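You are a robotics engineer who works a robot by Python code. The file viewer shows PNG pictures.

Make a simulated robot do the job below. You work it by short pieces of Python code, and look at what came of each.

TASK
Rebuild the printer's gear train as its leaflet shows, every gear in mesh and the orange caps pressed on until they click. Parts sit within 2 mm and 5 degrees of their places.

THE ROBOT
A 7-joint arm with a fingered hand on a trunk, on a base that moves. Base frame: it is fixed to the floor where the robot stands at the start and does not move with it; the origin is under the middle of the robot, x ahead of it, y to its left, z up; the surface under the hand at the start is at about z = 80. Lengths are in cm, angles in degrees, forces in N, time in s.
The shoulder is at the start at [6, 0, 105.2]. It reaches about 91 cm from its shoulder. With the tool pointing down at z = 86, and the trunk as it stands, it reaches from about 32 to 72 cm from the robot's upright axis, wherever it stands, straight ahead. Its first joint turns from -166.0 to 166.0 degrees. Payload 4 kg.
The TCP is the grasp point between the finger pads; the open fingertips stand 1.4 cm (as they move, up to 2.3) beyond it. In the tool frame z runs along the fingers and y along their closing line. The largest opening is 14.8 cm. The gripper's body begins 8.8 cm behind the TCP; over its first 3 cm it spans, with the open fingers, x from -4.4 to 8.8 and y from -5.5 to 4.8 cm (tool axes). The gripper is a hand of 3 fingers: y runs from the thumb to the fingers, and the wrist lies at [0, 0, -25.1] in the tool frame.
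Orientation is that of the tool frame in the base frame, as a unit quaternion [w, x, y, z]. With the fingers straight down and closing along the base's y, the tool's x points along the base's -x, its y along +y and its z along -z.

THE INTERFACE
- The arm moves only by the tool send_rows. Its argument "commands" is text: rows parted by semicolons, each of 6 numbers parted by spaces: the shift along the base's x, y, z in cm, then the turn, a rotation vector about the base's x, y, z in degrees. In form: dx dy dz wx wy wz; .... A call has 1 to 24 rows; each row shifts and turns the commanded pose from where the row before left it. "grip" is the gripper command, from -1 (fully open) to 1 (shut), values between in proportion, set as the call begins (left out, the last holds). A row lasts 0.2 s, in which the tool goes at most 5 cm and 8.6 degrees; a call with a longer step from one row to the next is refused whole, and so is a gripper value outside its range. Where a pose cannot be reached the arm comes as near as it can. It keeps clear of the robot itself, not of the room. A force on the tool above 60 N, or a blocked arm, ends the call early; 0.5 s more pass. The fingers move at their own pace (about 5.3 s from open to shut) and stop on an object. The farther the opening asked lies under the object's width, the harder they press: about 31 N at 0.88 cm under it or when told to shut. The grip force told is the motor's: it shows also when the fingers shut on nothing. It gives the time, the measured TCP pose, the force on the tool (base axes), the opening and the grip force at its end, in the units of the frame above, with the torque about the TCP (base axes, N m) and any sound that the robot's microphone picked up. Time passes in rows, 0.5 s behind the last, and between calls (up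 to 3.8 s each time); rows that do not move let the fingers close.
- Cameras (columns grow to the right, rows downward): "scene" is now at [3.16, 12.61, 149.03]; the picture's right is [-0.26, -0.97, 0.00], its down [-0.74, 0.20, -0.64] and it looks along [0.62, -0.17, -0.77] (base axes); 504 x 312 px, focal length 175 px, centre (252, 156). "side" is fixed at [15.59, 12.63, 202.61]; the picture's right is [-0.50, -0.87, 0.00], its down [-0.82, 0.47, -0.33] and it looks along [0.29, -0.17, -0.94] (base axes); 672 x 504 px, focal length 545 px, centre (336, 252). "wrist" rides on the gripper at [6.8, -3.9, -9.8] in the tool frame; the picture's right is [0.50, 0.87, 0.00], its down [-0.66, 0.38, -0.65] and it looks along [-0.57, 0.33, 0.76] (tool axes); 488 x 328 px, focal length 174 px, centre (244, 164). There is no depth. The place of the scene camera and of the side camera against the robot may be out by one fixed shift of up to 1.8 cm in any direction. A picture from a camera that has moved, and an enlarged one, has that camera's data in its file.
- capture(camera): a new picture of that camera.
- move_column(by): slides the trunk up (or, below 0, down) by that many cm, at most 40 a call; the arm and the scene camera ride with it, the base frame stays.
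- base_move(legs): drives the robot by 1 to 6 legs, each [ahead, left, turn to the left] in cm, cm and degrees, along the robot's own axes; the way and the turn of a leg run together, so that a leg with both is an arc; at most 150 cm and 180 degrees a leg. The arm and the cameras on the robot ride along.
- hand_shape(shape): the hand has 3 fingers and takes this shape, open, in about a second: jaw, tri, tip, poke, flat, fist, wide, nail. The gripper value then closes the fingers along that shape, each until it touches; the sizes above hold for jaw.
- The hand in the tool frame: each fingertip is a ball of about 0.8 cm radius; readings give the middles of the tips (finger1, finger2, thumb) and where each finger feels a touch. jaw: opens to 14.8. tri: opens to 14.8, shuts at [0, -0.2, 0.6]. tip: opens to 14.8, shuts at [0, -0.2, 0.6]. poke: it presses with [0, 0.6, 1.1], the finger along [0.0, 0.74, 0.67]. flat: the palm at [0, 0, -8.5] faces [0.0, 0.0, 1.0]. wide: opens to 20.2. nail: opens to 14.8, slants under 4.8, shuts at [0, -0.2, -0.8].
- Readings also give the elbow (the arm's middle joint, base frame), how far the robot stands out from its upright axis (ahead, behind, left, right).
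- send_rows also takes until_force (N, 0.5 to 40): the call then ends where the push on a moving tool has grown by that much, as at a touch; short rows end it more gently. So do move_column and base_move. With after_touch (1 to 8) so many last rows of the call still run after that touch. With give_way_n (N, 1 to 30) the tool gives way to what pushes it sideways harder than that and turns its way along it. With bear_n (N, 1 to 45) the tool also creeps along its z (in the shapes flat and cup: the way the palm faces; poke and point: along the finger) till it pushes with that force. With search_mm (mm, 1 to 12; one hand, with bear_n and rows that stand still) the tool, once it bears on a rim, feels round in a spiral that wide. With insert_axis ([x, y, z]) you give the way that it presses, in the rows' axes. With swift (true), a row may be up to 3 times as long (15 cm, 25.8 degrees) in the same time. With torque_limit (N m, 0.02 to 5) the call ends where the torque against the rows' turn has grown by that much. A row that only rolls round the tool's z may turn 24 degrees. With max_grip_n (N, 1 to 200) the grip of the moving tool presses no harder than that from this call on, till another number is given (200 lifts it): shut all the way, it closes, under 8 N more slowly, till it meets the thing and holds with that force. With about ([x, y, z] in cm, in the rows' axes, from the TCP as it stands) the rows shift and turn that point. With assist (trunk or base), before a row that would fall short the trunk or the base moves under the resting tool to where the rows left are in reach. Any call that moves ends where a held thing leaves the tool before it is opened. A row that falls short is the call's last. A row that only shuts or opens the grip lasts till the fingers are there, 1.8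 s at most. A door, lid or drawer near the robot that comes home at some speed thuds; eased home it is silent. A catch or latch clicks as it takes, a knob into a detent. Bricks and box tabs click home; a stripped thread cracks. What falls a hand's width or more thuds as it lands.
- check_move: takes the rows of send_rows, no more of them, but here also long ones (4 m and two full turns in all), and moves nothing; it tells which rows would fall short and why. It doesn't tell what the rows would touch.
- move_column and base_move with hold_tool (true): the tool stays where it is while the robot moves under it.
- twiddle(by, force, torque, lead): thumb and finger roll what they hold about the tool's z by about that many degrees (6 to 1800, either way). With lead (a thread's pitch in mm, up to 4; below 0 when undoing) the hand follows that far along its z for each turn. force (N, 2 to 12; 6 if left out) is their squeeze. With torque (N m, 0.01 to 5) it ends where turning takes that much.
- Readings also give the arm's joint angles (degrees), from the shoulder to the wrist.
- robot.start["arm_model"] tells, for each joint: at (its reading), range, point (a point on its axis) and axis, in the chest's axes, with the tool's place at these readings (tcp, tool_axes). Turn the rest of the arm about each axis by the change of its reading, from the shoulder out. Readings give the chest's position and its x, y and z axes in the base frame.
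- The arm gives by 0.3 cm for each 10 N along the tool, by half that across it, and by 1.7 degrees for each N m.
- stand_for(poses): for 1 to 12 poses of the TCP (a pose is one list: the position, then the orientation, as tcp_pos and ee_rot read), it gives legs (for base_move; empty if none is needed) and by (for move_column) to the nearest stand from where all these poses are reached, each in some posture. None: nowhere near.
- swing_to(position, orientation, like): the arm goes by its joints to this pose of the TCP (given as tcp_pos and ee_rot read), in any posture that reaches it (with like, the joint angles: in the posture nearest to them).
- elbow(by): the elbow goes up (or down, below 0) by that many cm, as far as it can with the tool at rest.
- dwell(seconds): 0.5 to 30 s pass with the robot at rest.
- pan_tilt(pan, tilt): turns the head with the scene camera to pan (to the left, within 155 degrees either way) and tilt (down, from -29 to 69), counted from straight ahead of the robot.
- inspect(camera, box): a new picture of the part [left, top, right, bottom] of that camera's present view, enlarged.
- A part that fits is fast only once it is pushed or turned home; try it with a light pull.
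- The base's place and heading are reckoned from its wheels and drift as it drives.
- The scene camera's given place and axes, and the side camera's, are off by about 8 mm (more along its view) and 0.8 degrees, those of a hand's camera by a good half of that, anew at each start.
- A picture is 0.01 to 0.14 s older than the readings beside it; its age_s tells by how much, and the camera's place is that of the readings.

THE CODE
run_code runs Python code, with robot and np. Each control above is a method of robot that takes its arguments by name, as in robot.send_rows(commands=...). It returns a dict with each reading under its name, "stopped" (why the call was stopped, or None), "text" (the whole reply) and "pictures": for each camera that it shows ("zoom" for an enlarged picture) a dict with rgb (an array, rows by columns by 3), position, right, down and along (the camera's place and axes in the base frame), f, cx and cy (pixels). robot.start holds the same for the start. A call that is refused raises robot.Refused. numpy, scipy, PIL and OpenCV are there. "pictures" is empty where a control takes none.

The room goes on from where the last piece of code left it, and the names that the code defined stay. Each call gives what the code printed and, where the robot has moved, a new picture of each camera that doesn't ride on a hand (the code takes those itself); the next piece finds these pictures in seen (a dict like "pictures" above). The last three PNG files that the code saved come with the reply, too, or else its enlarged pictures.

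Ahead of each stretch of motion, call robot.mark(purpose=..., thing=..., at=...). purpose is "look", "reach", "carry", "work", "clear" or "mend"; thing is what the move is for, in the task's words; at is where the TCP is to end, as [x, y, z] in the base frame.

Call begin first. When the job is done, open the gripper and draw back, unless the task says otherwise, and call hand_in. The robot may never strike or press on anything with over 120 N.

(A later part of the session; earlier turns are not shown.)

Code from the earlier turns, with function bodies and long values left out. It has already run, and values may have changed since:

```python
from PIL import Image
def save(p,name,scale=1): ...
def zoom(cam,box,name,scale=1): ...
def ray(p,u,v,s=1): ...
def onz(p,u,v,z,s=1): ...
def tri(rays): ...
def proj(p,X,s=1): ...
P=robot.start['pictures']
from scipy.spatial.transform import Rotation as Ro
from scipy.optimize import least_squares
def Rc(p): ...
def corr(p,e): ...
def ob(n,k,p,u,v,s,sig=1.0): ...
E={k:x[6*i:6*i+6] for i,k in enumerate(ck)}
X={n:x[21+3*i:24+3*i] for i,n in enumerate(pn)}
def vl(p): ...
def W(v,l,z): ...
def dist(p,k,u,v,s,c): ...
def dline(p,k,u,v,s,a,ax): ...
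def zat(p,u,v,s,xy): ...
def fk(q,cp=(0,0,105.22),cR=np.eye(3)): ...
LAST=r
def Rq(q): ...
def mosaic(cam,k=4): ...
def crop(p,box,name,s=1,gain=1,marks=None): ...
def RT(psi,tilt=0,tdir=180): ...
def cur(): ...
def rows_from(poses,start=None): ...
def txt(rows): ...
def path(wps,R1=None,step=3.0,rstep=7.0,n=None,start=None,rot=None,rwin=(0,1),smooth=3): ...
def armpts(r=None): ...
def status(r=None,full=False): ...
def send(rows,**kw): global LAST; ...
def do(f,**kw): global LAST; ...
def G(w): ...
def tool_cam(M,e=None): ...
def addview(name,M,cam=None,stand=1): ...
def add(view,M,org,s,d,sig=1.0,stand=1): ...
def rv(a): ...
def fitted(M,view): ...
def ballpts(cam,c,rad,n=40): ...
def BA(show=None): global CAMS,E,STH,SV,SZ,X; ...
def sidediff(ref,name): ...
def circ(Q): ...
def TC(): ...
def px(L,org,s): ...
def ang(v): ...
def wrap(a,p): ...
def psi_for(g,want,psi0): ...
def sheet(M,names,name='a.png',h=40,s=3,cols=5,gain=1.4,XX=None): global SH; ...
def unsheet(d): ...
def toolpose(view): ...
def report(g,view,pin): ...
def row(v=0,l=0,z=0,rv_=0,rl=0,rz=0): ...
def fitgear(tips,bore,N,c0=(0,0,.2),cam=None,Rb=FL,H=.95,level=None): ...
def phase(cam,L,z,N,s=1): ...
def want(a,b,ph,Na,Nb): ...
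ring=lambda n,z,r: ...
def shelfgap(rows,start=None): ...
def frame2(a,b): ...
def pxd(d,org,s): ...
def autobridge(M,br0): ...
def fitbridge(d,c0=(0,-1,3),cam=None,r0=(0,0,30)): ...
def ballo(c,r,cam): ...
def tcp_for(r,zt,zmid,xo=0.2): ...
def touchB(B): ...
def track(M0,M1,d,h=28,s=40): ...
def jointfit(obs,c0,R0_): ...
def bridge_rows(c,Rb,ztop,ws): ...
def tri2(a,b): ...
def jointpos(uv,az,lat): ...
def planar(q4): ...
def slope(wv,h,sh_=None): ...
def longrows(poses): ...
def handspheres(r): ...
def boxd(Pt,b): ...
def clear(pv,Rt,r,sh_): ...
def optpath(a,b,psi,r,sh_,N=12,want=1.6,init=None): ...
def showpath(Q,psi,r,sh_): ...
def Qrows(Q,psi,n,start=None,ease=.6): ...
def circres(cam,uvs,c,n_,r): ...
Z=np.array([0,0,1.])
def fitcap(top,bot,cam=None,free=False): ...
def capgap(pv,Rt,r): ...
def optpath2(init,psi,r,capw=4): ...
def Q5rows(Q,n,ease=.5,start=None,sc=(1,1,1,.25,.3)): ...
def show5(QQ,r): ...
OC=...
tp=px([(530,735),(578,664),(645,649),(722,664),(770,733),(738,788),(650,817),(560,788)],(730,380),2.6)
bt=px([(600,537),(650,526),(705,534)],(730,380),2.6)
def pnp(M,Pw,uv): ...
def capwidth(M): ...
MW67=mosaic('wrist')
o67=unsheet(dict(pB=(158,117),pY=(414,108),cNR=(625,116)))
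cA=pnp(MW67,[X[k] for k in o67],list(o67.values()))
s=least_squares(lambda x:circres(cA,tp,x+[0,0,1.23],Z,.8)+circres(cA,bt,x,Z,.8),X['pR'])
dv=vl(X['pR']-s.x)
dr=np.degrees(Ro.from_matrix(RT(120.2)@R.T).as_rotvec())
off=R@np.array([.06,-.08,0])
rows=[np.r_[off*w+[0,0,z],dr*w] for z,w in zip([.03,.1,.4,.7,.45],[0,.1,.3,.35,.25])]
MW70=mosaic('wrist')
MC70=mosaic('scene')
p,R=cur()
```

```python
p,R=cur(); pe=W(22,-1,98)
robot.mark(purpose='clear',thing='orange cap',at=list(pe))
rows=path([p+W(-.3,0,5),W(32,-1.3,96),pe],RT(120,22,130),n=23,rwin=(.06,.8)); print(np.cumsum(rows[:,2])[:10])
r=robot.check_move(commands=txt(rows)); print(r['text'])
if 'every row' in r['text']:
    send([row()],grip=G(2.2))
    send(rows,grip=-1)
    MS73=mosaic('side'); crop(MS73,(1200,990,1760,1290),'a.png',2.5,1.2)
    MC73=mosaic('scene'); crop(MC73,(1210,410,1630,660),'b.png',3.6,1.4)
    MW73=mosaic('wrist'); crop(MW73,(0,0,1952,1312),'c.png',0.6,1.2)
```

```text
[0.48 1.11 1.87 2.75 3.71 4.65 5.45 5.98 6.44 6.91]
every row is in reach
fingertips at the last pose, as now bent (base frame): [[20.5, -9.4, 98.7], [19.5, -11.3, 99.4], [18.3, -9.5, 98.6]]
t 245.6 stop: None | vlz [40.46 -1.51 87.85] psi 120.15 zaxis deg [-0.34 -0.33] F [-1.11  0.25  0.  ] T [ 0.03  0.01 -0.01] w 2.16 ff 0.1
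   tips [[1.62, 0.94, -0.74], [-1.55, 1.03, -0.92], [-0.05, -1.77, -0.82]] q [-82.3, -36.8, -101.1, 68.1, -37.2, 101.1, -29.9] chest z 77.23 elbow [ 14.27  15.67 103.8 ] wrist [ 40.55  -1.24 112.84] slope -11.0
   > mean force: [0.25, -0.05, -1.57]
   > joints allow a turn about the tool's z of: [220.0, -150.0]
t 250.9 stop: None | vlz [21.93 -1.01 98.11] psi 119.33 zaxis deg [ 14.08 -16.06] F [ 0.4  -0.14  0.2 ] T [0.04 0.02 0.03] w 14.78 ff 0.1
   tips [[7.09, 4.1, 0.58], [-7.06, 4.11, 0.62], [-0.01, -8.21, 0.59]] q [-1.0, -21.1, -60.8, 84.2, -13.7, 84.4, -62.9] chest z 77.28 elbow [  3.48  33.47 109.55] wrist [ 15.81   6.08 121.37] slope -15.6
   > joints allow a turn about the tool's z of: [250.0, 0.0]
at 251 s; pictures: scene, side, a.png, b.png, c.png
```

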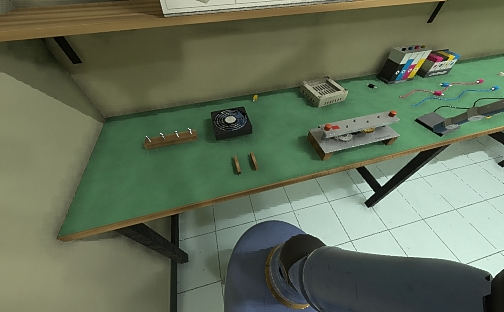

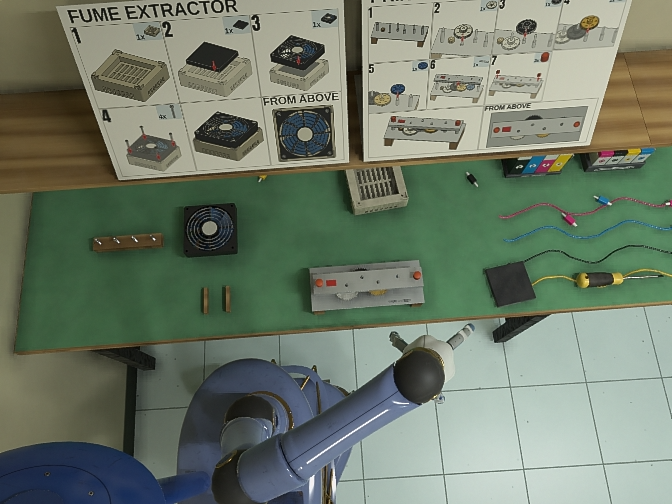

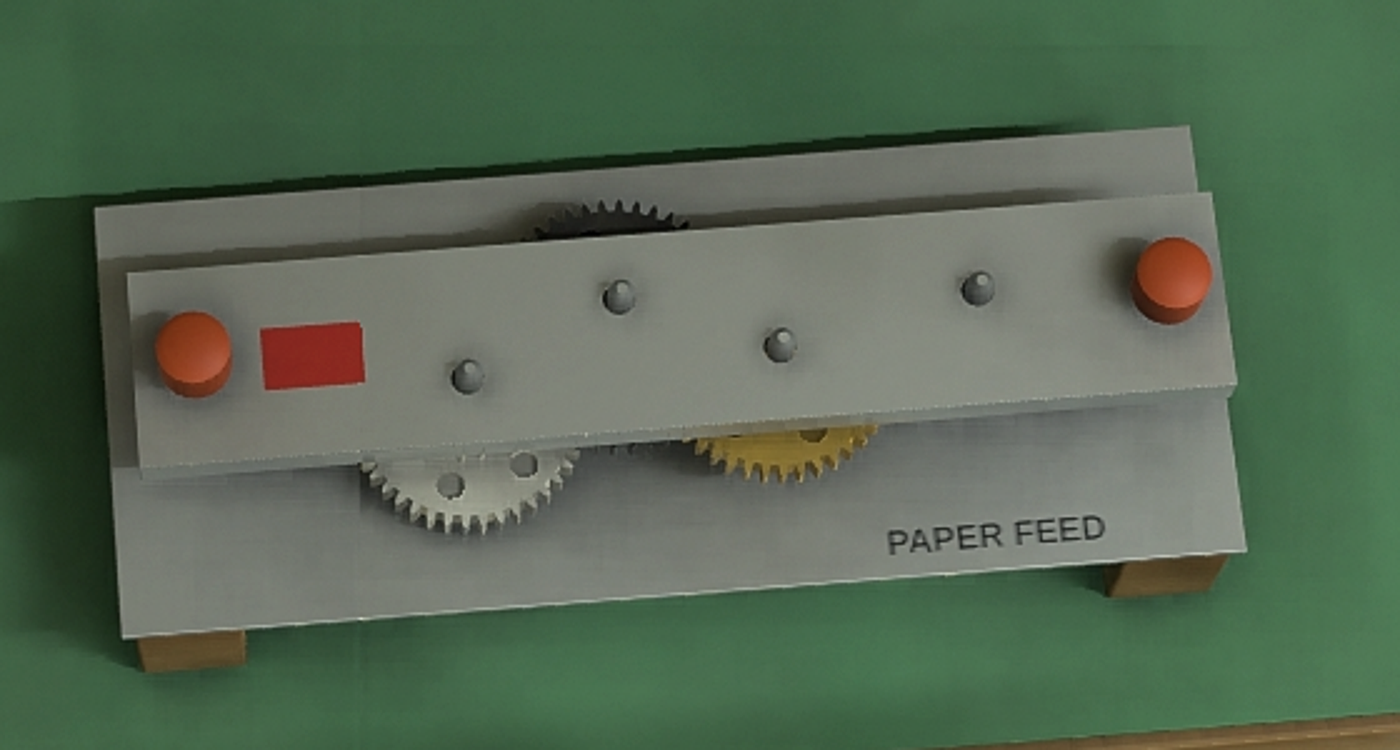

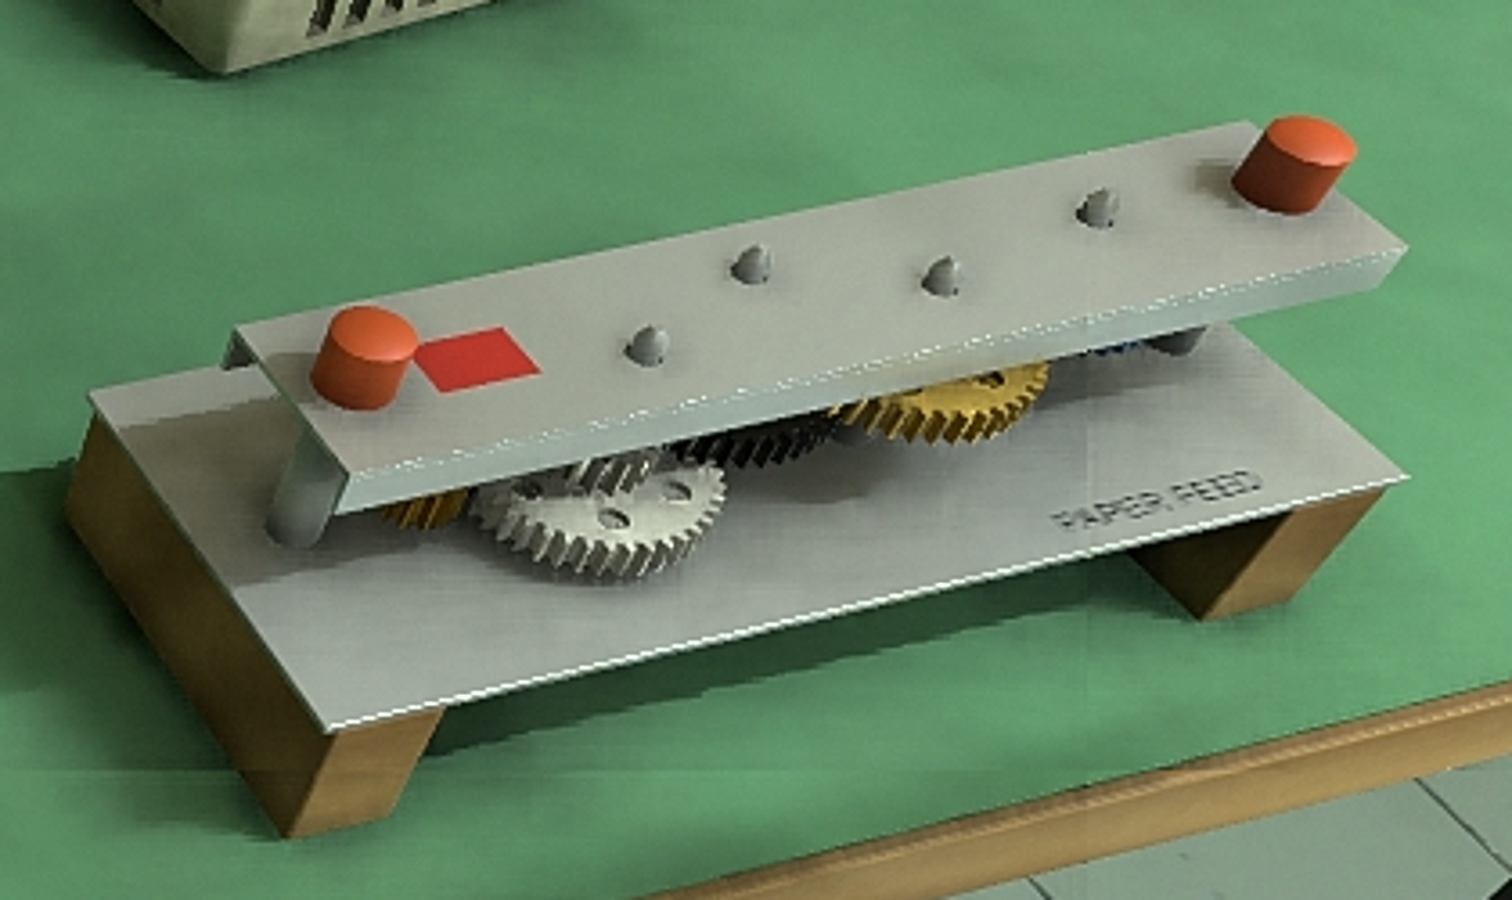

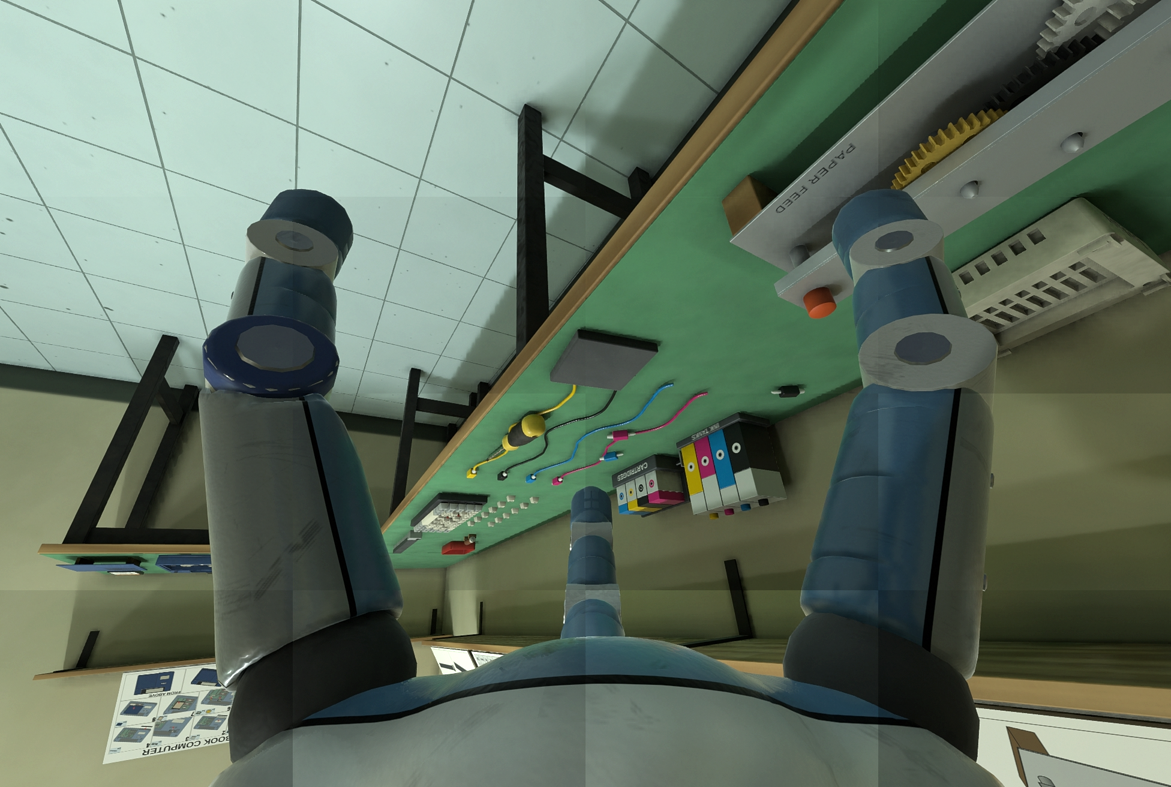

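```python
cs=corr(MS73,E['side']); cc=corr(MC73,E['scene'])
T={}
for n,a,b in [('capL',(193.5,348),(373,334)),('capR',(1174,273),(1311,140)),('b3',(127,273),(233,325)),('b2',(139,468),(350,478)),('b4',(1211,192),(1249,121)),('b1',(1236,384),(1409,247)),('pW',(467,366),(655,331)),('pB',(982,277),(1107,193)),('cNL',(123,638),(328,731)),('cNR',(1247,551),(1411,477))]:
    T[n],e_=tri([ray(cs,*px(a,(1200,990),2.5)),ray(cc,*px(b,(1210,410),3.6))]); print(n,vl(T[n]),e_[0])
print('gap under caps',T['capL'][2]-1.23-(T['b2'][2]+T['b3'][2])/2,T['capR'][2]-1.23-(T['b1'][2]+T['b4'][2])/2)
print('caps off posts',vl(T['capL']-X['pL'])[:2],vl(T['capR']-X['pR'])[:2])
now=robot.capture(camera='side')['pictures']['side']['rgb']; st=P['side']['rgb']
Image.fromarray(np.hstack([st,now])).save('a.png')
Image.fromarray(np.clip(np.abs(now.astype(int)-st)*3,0,255).astype(np.uint8)).resize((1344,1008)).save('b.png')
```

```text
capL [40.79 19.53 88.74] 0.064
capR [40.68 -1.69 88.79] 0.028
b3 [42.98 20.88 87.5 ] 0.072
b2 [38.57 20.89 87.4 ] 0.035
b4 [42.81 -2.97 87.51] 0.011
b1 [38.44 -2.93 87.5 ] 0.014
pW [40.05 13.64 88.03] 0.0
pB [41.14  2.33 88.02] 0.014
cNL [35.8  21.61 83.4 ] 0.033
cNR [35.66 -3.39 83.52] 0.004
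gap under caps 0.05933029109355914 0.05032898629031024
caps off posts [ 0.16 -0.14] [ 0.16 -0.21]
at 251 s; pictures: a.png, b.png
```

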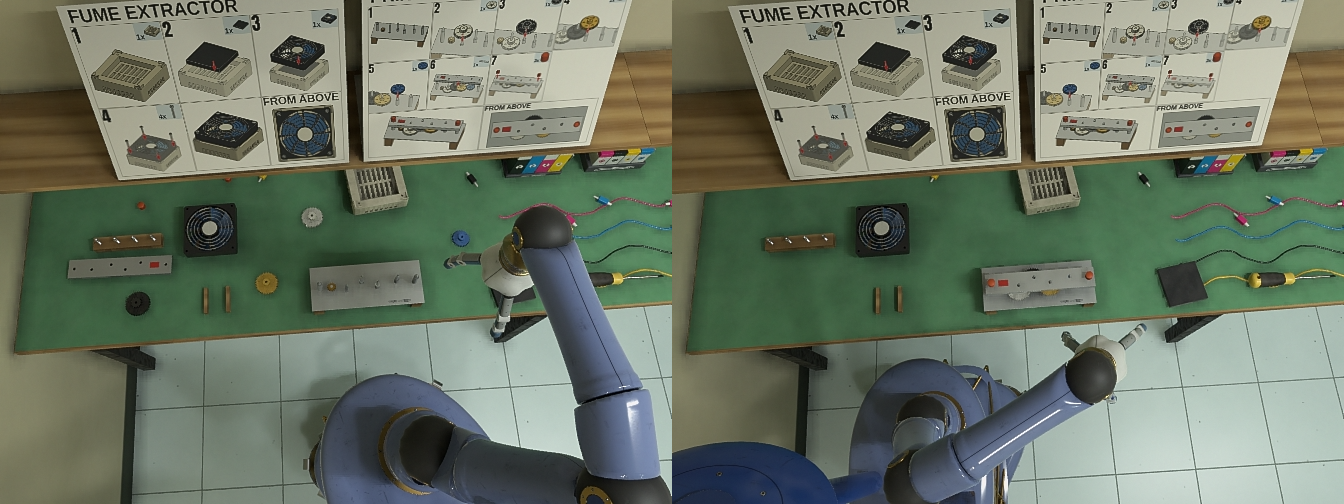

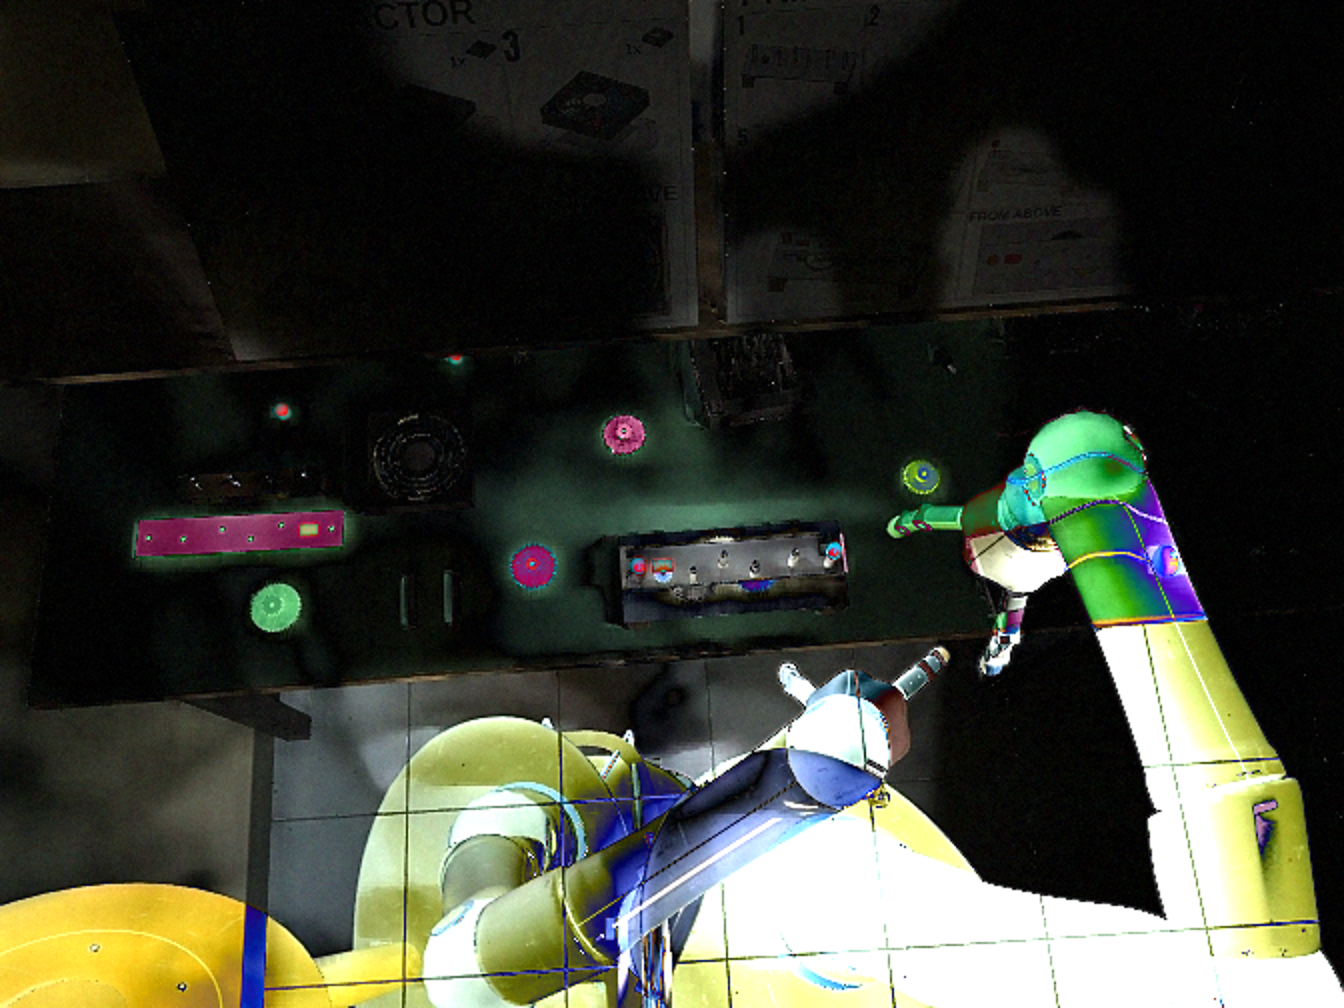

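Request:
hand_in()

```text
Handed in.
```

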